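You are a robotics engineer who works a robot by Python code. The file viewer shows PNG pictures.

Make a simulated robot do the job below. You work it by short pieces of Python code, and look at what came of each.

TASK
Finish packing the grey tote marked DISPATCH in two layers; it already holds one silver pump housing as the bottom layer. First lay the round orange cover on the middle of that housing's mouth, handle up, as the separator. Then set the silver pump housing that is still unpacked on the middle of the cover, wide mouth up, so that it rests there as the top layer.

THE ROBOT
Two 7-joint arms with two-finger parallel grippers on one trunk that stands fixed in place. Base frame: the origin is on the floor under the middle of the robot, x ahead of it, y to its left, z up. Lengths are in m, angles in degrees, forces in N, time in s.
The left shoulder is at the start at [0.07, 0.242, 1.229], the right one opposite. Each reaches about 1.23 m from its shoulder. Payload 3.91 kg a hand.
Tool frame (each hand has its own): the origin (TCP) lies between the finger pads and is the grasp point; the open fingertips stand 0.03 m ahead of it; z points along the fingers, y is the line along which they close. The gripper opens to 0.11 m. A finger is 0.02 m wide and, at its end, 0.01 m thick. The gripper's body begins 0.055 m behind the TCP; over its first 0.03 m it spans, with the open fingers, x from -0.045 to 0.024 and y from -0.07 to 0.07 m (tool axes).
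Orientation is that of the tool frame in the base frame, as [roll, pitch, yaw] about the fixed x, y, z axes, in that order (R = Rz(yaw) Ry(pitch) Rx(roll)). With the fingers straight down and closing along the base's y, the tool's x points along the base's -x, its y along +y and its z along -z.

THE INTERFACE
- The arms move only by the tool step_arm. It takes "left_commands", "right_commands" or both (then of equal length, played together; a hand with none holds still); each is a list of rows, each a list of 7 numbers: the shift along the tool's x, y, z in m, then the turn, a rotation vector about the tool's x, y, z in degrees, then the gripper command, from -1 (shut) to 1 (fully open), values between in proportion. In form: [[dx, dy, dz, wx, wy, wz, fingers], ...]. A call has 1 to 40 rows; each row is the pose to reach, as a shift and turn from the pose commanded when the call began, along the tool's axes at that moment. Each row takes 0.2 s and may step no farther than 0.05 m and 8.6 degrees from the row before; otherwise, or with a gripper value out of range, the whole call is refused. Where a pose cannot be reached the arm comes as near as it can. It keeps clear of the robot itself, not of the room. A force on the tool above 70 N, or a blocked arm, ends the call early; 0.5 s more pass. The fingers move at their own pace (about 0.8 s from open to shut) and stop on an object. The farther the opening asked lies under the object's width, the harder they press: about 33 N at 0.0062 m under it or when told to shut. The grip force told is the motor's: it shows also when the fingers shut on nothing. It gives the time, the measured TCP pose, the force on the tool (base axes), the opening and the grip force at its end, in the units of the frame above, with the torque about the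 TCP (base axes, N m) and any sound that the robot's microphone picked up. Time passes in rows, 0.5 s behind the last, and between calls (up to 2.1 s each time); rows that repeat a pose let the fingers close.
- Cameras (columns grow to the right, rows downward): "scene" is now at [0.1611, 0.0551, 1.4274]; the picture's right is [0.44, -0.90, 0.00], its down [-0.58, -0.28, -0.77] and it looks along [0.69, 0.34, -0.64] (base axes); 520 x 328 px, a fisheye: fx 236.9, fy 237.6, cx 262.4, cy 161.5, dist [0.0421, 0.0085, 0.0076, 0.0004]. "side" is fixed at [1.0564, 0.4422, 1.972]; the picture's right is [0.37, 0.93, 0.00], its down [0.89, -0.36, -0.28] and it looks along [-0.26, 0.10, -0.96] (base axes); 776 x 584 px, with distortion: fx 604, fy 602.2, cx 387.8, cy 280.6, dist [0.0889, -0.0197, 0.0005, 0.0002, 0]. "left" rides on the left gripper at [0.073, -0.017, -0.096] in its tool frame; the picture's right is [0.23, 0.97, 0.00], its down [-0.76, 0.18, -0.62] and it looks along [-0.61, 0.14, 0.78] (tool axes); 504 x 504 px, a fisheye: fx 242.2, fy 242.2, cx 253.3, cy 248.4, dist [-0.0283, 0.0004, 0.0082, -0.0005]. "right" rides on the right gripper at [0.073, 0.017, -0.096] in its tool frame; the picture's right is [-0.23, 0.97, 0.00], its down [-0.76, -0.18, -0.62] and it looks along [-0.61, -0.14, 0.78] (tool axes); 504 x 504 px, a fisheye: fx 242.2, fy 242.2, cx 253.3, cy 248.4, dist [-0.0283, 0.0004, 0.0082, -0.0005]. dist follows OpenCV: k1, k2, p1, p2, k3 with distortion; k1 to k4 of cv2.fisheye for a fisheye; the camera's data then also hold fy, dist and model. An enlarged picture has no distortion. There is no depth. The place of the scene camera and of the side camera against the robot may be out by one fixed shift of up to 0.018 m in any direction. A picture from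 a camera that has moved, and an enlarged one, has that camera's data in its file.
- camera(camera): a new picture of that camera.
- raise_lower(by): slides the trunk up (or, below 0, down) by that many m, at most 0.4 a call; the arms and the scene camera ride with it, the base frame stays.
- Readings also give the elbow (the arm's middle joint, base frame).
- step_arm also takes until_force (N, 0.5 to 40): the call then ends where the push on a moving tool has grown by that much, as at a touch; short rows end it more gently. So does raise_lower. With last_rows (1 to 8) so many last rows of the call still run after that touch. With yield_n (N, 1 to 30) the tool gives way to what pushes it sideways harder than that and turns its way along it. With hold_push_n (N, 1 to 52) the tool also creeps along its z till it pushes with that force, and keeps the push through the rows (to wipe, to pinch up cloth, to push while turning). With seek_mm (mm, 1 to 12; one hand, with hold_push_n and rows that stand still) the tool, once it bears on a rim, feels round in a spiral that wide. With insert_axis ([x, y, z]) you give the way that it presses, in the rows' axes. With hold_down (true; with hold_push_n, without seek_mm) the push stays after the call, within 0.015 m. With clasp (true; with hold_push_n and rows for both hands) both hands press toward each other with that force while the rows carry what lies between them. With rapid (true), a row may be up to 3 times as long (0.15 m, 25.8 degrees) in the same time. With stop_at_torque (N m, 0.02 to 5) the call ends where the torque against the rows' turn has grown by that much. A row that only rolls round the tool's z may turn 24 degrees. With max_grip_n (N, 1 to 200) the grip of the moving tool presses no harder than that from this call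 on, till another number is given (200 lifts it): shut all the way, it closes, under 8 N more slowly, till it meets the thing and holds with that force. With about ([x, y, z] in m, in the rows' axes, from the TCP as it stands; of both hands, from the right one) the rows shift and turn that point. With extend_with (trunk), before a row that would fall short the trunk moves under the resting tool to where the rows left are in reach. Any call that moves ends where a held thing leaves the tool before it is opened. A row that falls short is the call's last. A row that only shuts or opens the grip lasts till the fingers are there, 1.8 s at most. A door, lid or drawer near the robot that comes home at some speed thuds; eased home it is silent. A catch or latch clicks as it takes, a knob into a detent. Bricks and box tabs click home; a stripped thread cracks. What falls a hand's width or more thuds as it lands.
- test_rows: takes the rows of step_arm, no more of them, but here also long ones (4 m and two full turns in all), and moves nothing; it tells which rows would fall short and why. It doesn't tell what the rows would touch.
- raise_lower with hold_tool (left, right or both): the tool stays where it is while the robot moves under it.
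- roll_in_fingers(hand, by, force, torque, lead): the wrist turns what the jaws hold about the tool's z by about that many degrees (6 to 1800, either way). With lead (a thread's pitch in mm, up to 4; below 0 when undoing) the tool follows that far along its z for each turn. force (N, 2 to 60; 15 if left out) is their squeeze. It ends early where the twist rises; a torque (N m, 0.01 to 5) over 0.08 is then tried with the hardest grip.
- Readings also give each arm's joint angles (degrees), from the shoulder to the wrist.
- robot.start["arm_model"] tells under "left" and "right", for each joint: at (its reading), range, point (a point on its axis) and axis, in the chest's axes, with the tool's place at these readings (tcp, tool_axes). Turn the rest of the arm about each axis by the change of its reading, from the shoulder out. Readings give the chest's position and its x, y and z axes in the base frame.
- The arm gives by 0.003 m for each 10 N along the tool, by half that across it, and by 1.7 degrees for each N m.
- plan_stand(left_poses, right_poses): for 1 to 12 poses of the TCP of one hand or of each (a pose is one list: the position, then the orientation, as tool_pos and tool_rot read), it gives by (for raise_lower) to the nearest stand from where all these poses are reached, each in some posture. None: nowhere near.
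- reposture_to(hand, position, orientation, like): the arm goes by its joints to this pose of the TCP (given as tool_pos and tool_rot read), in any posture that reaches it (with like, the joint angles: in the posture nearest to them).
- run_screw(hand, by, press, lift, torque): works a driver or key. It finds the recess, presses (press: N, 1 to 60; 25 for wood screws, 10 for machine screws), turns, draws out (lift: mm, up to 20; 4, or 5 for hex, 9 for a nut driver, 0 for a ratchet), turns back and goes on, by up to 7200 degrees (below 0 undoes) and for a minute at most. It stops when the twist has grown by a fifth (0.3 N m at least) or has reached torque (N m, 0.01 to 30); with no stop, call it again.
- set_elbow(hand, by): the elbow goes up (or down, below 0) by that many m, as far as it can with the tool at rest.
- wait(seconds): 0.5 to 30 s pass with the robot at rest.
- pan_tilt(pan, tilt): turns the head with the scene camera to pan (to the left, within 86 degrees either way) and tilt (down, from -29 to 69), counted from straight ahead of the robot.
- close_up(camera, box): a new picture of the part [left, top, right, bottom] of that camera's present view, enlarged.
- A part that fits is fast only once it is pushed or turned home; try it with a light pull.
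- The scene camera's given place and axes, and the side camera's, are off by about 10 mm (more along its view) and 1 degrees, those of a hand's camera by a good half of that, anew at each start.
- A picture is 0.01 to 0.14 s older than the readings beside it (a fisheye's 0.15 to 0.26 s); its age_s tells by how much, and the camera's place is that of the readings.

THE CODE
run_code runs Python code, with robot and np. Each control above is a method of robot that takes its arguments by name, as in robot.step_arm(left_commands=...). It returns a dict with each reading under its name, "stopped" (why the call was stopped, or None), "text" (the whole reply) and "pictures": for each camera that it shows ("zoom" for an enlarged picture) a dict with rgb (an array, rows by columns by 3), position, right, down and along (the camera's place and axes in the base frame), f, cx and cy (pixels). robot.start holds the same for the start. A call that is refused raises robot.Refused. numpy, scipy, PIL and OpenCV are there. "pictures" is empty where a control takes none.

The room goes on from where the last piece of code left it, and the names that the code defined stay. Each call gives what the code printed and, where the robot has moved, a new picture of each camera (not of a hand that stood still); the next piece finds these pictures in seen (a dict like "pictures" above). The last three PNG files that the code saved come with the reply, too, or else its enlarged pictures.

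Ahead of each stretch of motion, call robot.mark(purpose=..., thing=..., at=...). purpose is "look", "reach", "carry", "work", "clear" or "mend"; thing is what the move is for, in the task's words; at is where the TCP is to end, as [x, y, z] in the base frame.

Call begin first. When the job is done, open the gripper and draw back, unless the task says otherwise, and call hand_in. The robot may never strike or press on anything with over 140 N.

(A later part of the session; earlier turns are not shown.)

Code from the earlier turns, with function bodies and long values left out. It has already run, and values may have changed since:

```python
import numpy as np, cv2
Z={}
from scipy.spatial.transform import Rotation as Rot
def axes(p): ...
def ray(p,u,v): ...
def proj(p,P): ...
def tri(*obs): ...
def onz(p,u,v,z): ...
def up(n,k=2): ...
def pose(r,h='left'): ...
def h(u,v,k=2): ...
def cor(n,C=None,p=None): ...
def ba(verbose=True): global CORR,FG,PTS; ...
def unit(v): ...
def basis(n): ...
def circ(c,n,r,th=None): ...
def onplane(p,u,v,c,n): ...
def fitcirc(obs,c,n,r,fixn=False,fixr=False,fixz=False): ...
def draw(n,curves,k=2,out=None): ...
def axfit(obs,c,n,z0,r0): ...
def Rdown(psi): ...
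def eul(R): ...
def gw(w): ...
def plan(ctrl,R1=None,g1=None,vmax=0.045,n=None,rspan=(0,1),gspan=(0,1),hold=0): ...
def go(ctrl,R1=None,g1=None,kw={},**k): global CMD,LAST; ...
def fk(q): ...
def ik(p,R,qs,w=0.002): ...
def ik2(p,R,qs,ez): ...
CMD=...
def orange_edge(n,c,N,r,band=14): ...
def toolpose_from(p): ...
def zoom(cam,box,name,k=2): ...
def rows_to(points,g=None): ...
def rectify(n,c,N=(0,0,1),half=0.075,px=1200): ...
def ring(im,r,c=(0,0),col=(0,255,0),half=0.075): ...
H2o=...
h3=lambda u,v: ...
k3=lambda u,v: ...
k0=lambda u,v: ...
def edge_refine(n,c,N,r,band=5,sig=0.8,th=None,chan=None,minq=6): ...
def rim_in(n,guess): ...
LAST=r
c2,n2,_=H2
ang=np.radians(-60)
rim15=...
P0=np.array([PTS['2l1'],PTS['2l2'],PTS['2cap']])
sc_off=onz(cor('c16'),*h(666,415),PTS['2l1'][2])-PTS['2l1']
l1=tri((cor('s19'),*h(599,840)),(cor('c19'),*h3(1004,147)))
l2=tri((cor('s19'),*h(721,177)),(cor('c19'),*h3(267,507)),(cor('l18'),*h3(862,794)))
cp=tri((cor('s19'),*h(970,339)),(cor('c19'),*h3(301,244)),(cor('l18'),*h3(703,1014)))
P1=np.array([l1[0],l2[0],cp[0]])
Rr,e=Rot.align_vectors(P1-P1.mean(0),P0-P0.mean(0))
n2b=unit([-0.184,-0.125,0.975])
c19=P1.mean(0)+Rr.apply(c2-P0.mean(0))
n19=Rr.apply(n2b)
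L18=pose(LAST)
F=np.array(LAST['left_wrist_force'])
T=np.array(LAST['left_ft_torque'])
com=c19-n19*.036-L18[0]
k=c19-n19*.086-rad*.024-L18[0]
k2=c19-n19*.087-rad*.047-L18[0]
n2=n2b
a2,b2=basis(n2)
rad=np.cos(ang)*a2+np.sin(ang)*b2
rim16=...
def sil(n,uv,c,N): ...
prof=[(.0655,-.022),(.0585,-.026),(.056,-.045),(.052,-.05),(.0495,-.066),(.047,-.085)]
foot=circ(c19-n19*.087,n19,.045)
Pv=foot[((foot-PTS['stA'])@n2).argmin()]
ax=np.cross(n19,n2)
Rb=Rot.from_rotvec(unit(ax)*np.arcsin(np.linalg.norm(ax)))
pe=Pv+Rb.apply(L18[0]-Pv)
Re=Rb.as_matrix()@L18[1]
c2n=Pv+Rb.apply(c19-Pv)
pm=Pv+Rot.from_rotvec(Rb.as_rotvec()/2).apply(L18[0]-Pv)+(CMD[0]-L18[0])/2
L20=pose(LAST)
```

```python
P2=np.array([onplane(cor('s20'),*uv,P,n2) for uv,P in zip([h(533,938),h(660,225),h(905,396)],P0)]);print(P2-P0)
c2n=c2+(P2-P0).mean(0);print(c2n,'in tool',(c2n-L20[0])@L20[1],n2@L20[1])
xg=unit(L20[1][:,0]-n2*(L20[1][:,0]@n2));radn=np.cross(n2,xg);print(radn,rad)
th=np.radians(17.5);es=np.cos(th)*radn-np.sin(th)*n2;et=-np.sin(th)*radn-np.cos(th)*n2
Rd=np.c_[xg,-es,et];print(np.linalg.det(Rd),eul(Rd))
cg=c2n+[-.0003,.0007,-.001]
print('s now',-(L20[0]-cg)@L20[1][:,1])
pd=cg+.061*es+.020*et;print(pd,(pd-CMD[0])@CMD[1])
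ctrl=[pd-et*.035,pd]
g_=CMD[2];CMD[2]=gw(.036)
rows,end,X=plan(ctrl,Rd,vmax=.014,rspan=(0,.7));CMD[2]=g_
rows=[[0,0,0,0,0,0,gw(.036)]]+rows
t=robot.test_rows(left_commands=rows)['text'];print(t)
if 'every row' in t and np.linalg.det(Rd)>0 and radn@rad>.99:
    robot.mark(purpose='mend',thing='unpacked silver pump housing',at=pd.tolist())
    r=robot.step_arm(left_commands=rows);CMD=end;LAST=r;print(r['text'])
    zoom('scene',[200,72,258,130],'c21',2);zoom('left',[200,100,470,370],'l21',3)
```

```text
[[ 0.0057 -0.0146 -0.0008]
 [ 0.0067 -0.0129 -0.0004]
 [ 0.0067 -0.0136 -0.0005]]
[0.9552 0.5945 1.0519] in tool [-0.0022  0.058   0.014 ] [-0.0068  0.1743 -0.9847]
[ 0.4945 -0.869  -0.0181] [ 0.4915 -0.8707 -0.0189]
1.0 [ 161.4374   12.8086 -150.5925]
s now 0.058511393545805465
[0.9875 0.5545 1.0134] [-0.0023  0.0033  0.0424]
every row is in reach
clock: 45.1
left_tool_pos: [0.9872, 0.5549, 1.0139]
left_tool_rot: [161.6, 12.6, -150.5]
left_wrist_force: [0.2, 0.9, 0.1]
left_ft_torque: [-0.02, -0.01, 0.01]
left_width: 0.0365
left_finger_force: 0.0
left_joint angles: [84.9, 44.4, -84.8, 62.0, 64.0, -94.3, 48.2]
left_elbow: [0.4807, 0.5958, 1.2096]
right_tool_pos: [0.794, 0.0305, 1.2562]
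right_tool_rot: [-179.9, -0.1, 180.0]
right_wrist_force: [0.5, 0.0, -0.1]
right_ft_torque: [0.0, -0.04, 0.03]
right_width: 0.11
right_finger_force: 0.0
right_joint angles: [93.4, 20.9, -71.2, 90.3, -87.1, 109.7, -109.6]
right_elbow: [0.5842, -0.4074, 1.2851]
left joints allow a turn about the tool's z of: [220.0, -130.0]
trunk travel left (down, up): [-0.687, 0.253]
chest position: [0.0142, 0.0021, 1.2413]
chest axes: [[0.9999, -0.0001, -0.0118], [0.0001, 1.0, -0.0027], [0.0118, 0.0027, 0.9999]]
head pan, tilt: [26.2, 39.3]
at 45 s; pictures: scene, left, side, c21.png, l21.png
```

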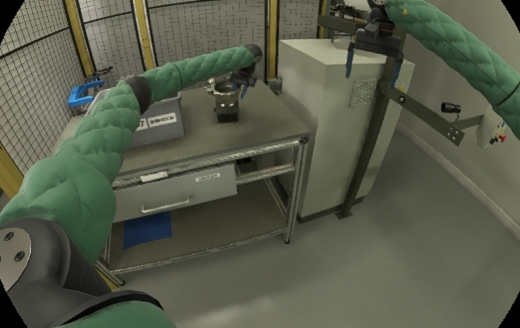

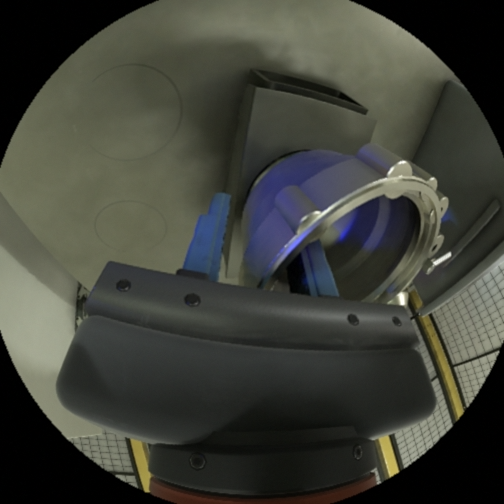

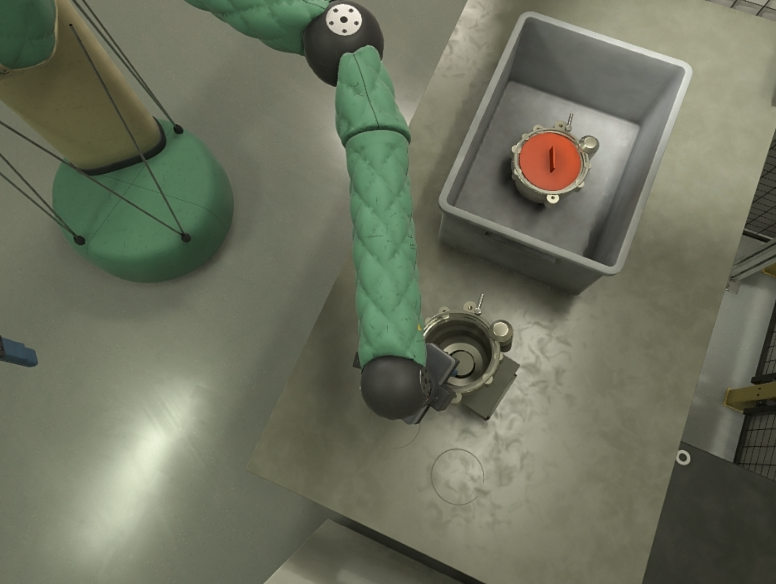

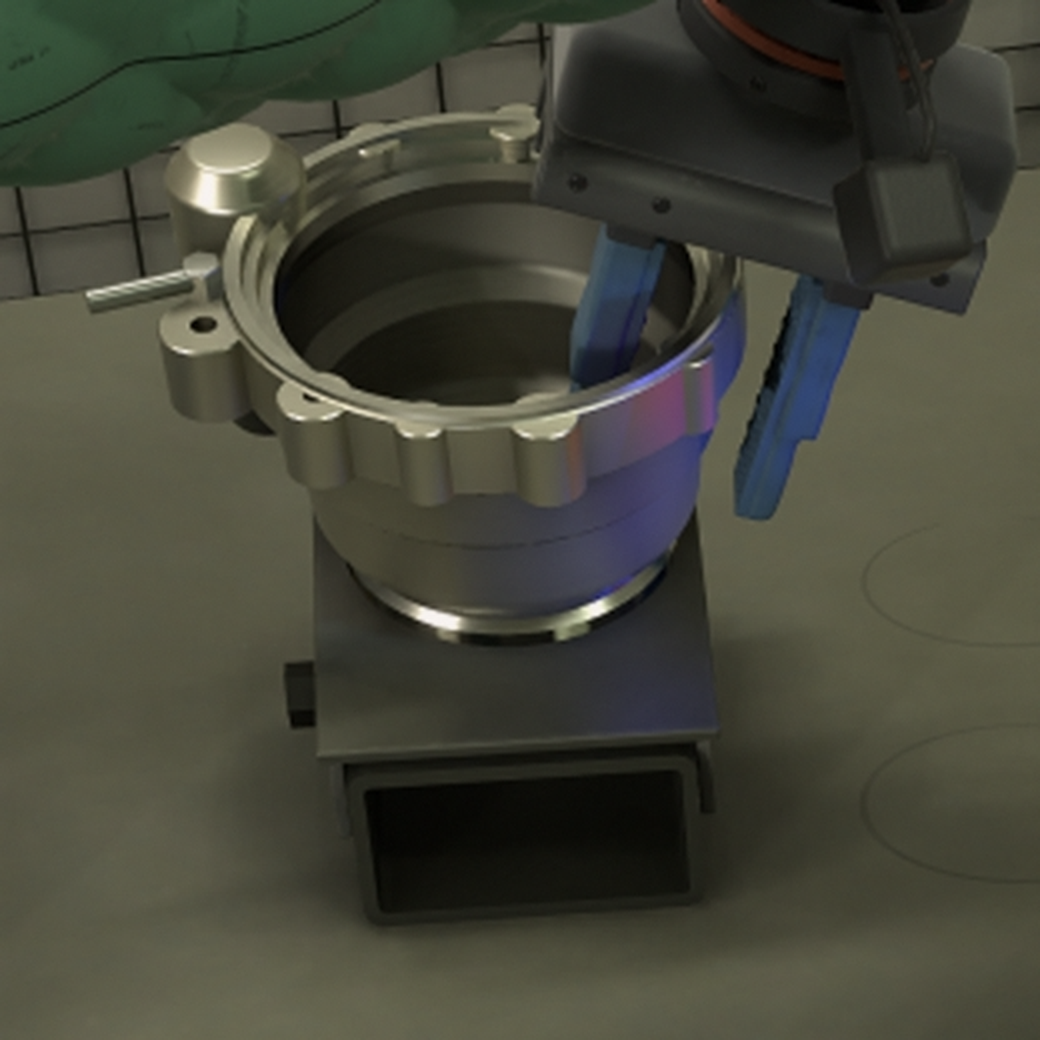

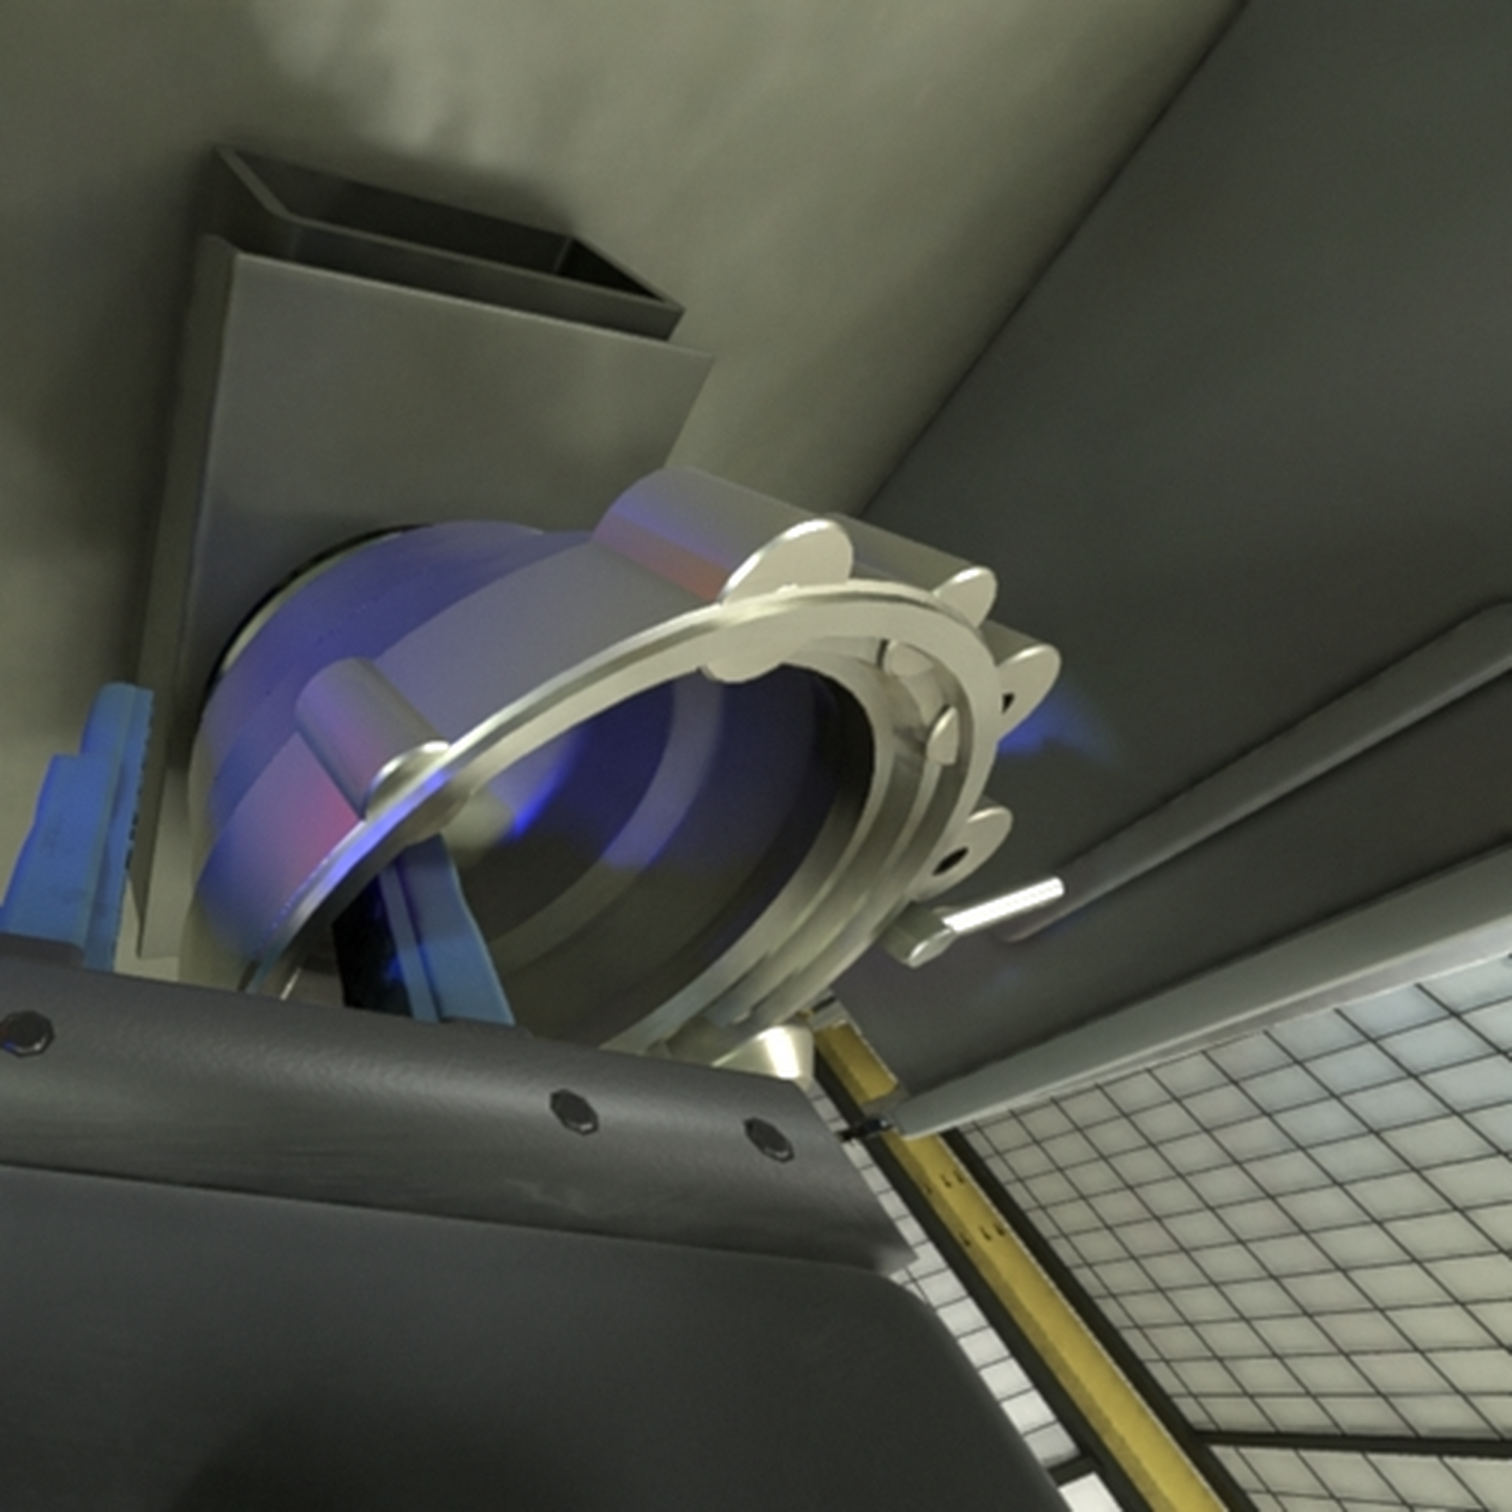

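```python
r=robot.step_arm(left_commands=[[0,0,0,0,0,0,-1]]);CMD[2]=-1;LAST=r;L22=pose(r)
print({k:r[k] for k in ['left_width','left_finger_force','left_wrist_force','left_ft_torque','left_tool_pos','left_tool_rot']})
zoom('scene',[200,72,258,130],'c22',2);zoom('left',[200,100,470,370],'l22',3);zoom('side',[420,280,550,425],'s22')
```

```text
{'left_width': 0.0135, 'left_finger_force': 32.8, 'left_wrist_force': [-0.7, -1.5, 0.5], 'left_ft_torque': [-0.45, -0.32, -0.01], 'left_tool_pos': [0.9867, 0.555, 1.0135], 'left_tool_rot': [162.4, 12.6, -150.5]}
at 46 s; pictures: scene, left, side, c22.png, l22.png, s22.png
```

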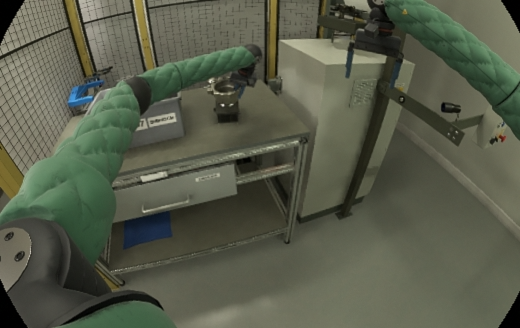

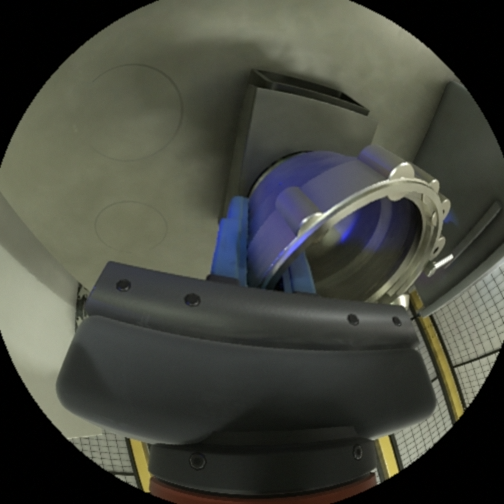

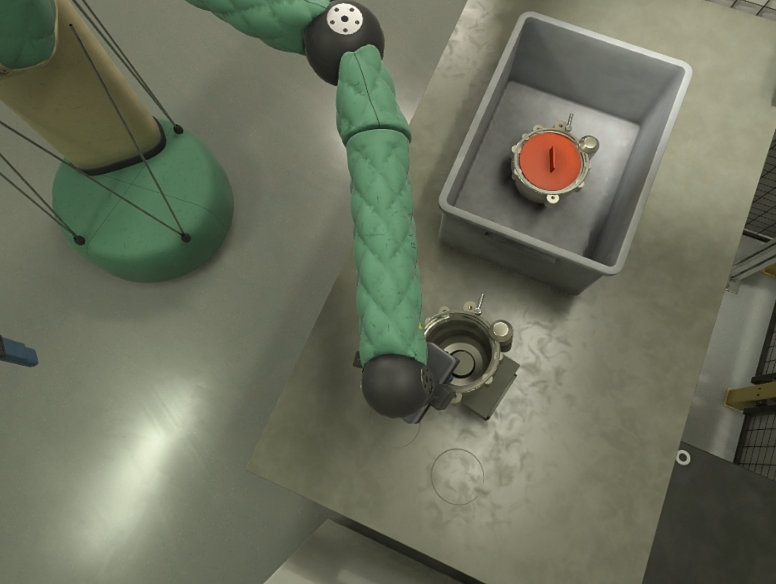

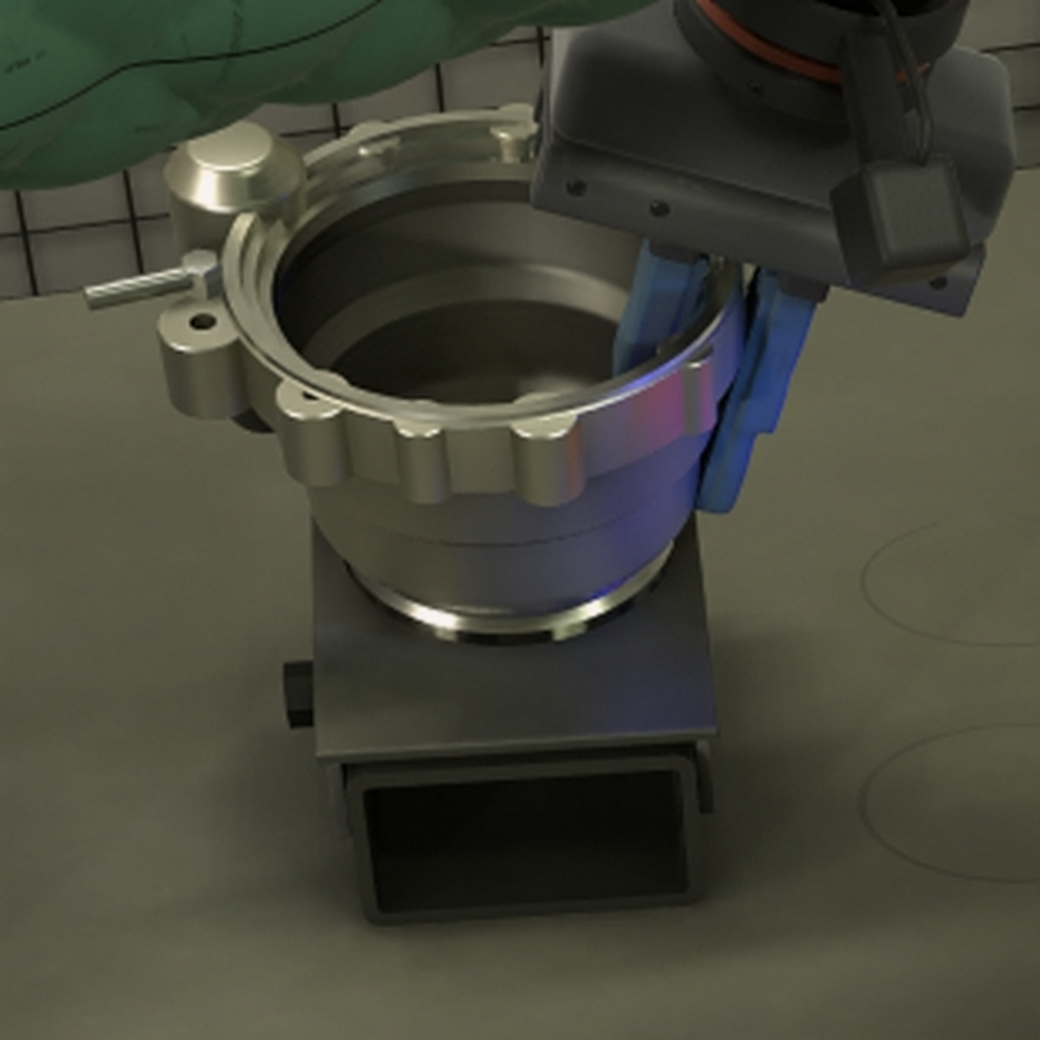

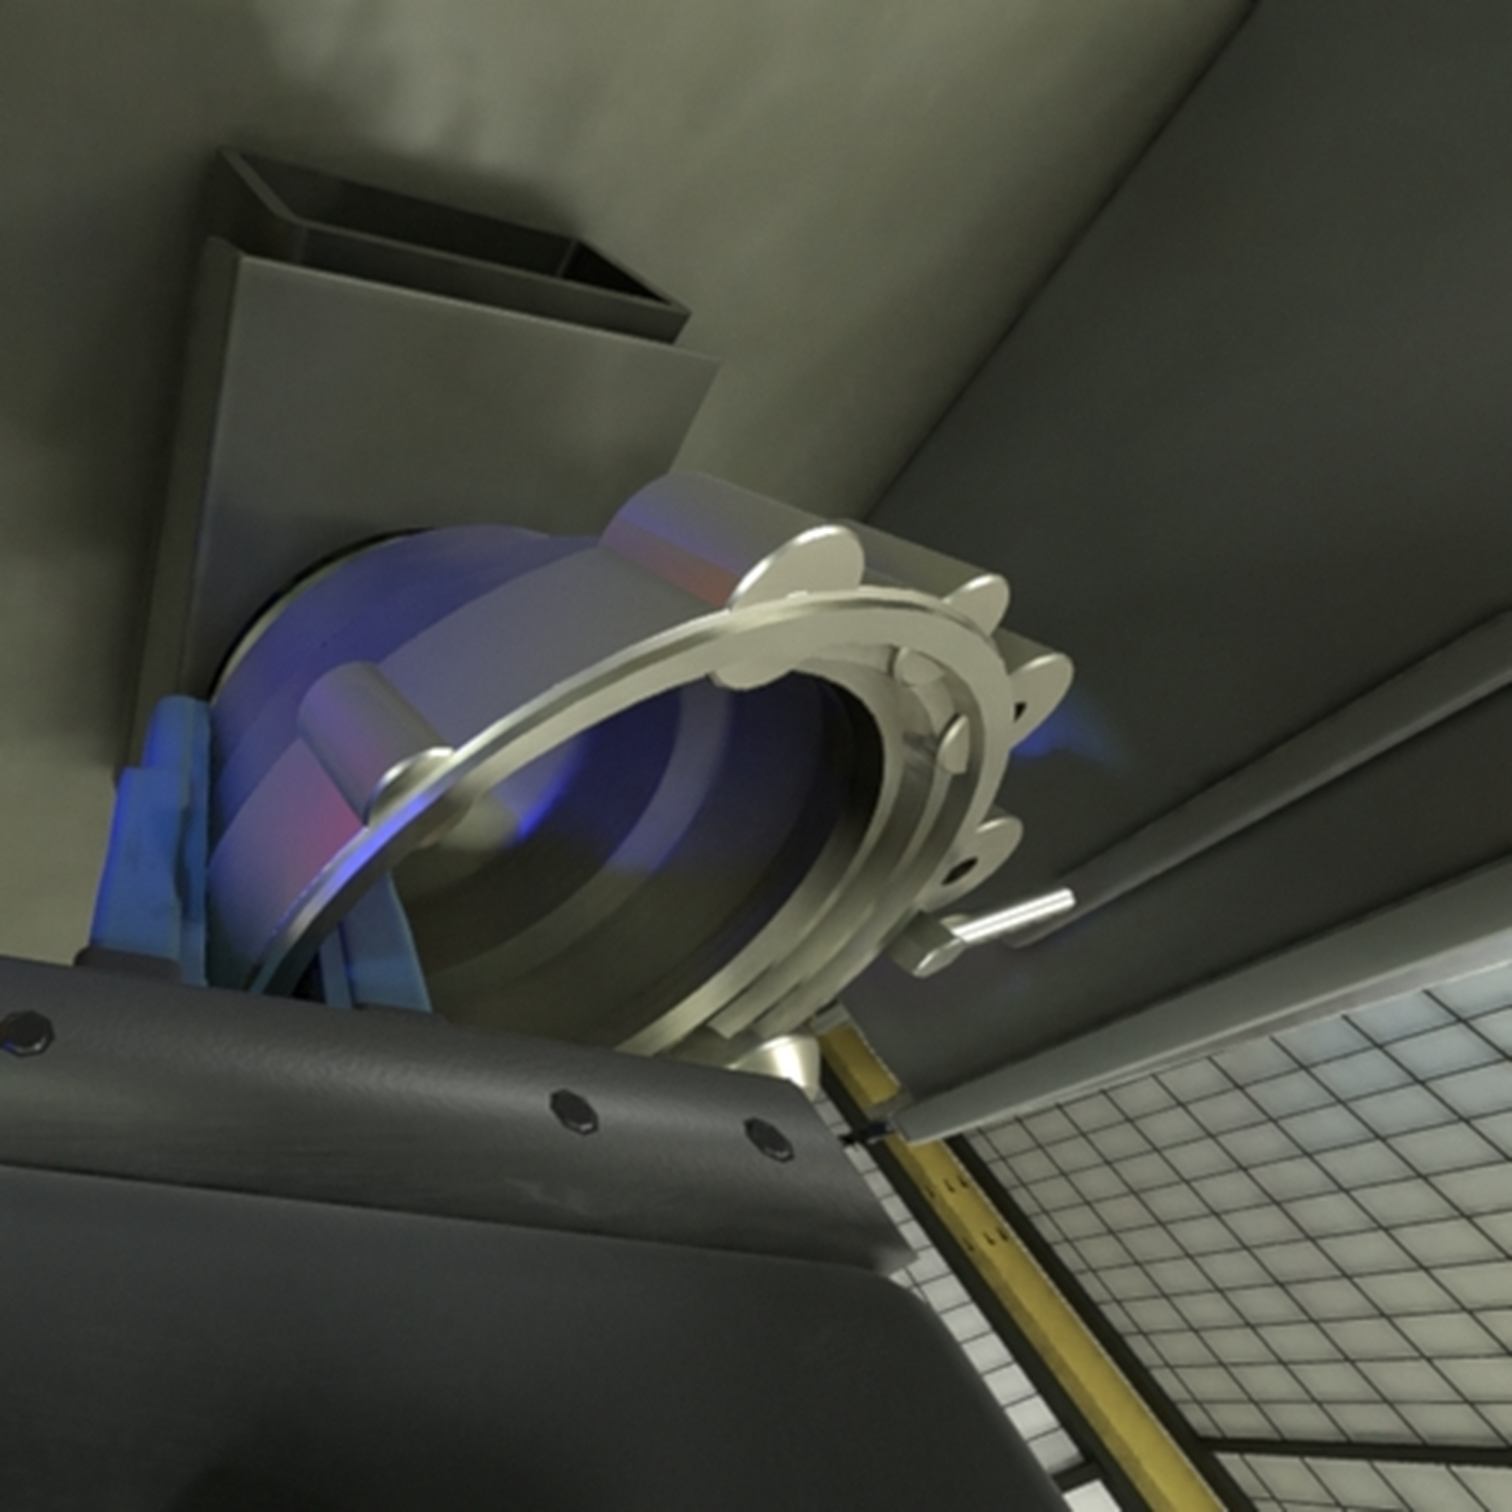

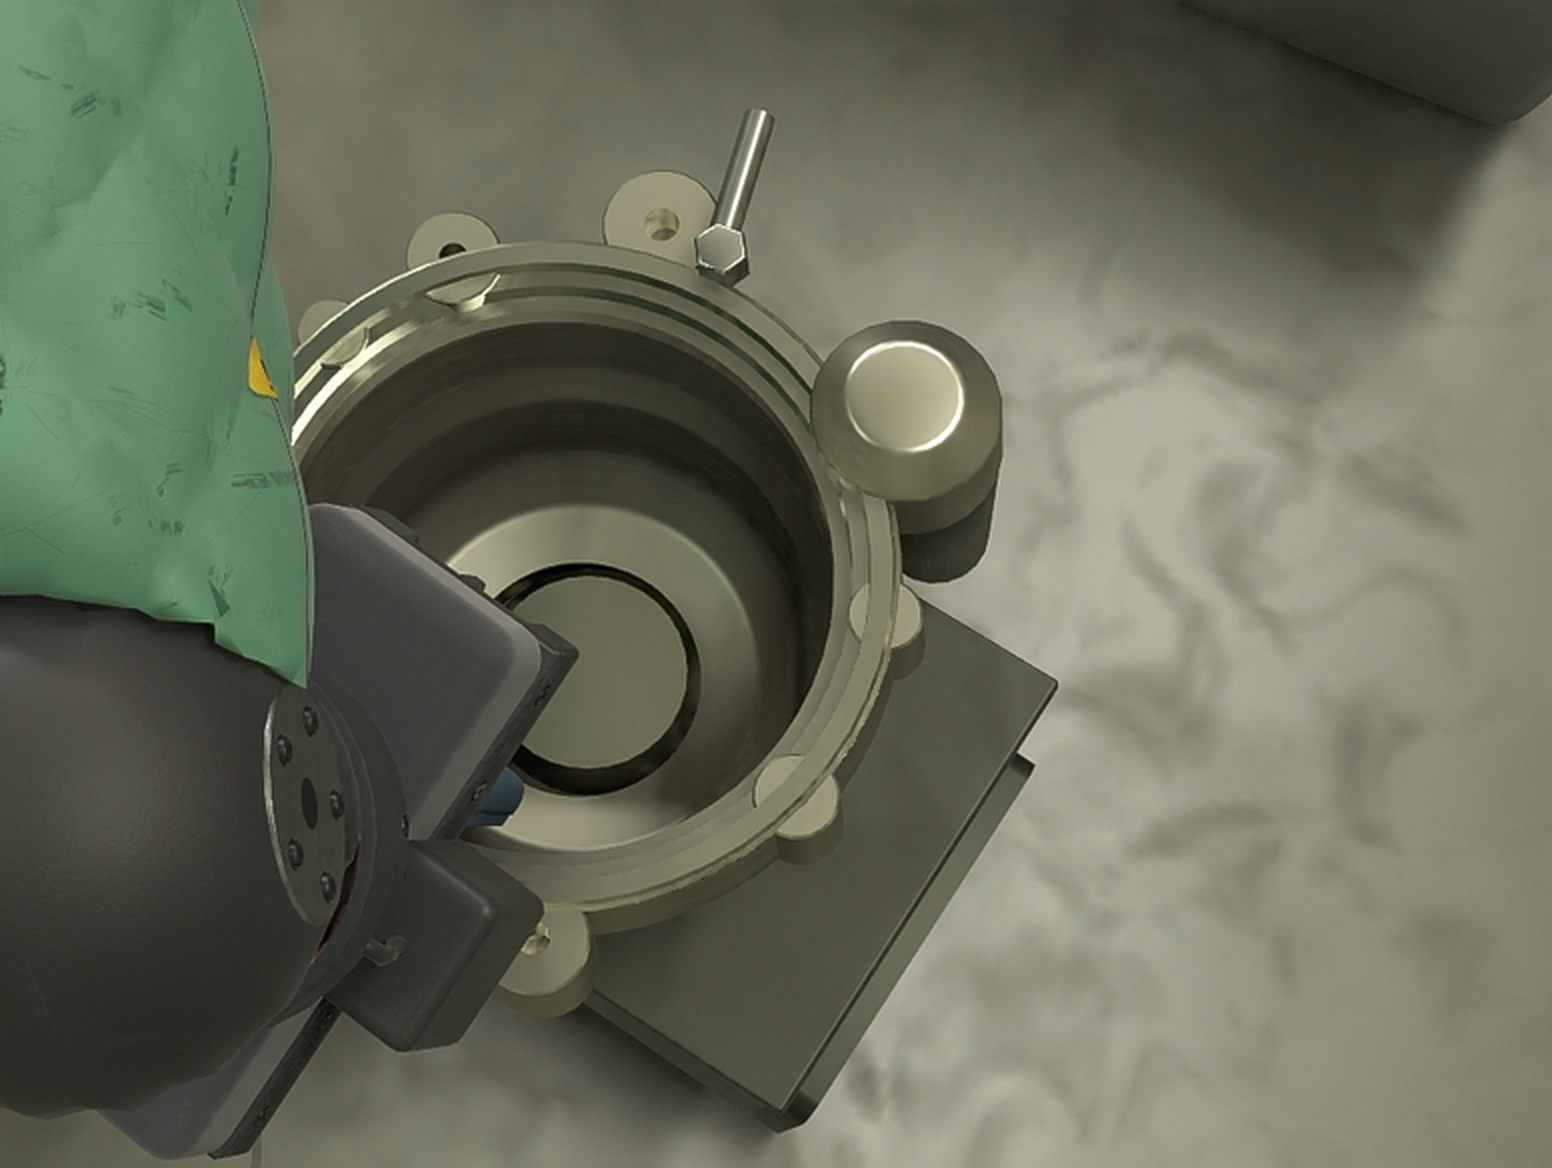

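```python
robot.mark(purpose='carry',thing='unpacked silver pump housing',at=[0.72,0.85,1.04])
Rl=CMD[1]@Rot.from_rotvec([-1.2,0,0],degrees=True).as_matrix()
go([CMD[0]+n2*.04],Rl,vmax=.011,rspan=(0,.35));L23=pose(LAST)
zoom('scene',[198,62,262,126],'c23',2);zoom('left',[200,100,470,370],'l23',3);zoom('side',[420,280,550,425],'s23')
```

```text
6 rows; stopped: None | aim [0.9802 0.5495 1.0524] [ 160.24   12.81 -150.59]
clock: 47.3
left_tool_pos: [0.9812, 0.5496, 1.0528]
left_tool_rot: [161.0, 12.6, -150.4]
left_wrist_force: [0.7, 0.6, -15.5]
left_ft_torque: [-0.8, -0.37, 0.01]
left_width: 0.0135
left_finger_force: 33.2
left_joint angles: [87.8, 45.1, -85.4, 64.4, 65.0, -97.8, 49.2]
left_elbow: [0.4781, 0.5968, 1.2265]
right_tool_pos: [0.7934, 0.0308, 1.2564]
right_tool_rot: [-179.8, -0.1, 180.0]
right_wrist_force: [-0.1, -0.3, -0.1]
right_ft_torque: [0.0, 0.03, -0.01]
right_width: 0.11
right_finger_force: 0.0
right_joint angles: [93.6, 21.0, -71.0, 90.5, -86.9, 109.9, -109.5]
right_elbow: [0.586, -0.4069, 1.2859]
left joints allow a turn about the tool's z of: [220.0, -130.0]
trunk travel left (down, up): [-0.687, 0.253]
chest position: [0.0161, 0.0052, 1.2378]
chest axes: [[0.9999, -0.0001, -0.0134], [0.0, 1.0, -0.0039], [0.0134, 0.0039, 0.9999]]
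head pan, tilt: [26.2, 39.4]
at 47 s; pictures: scene, left, side, c23.png, l23.png, s23.png
```

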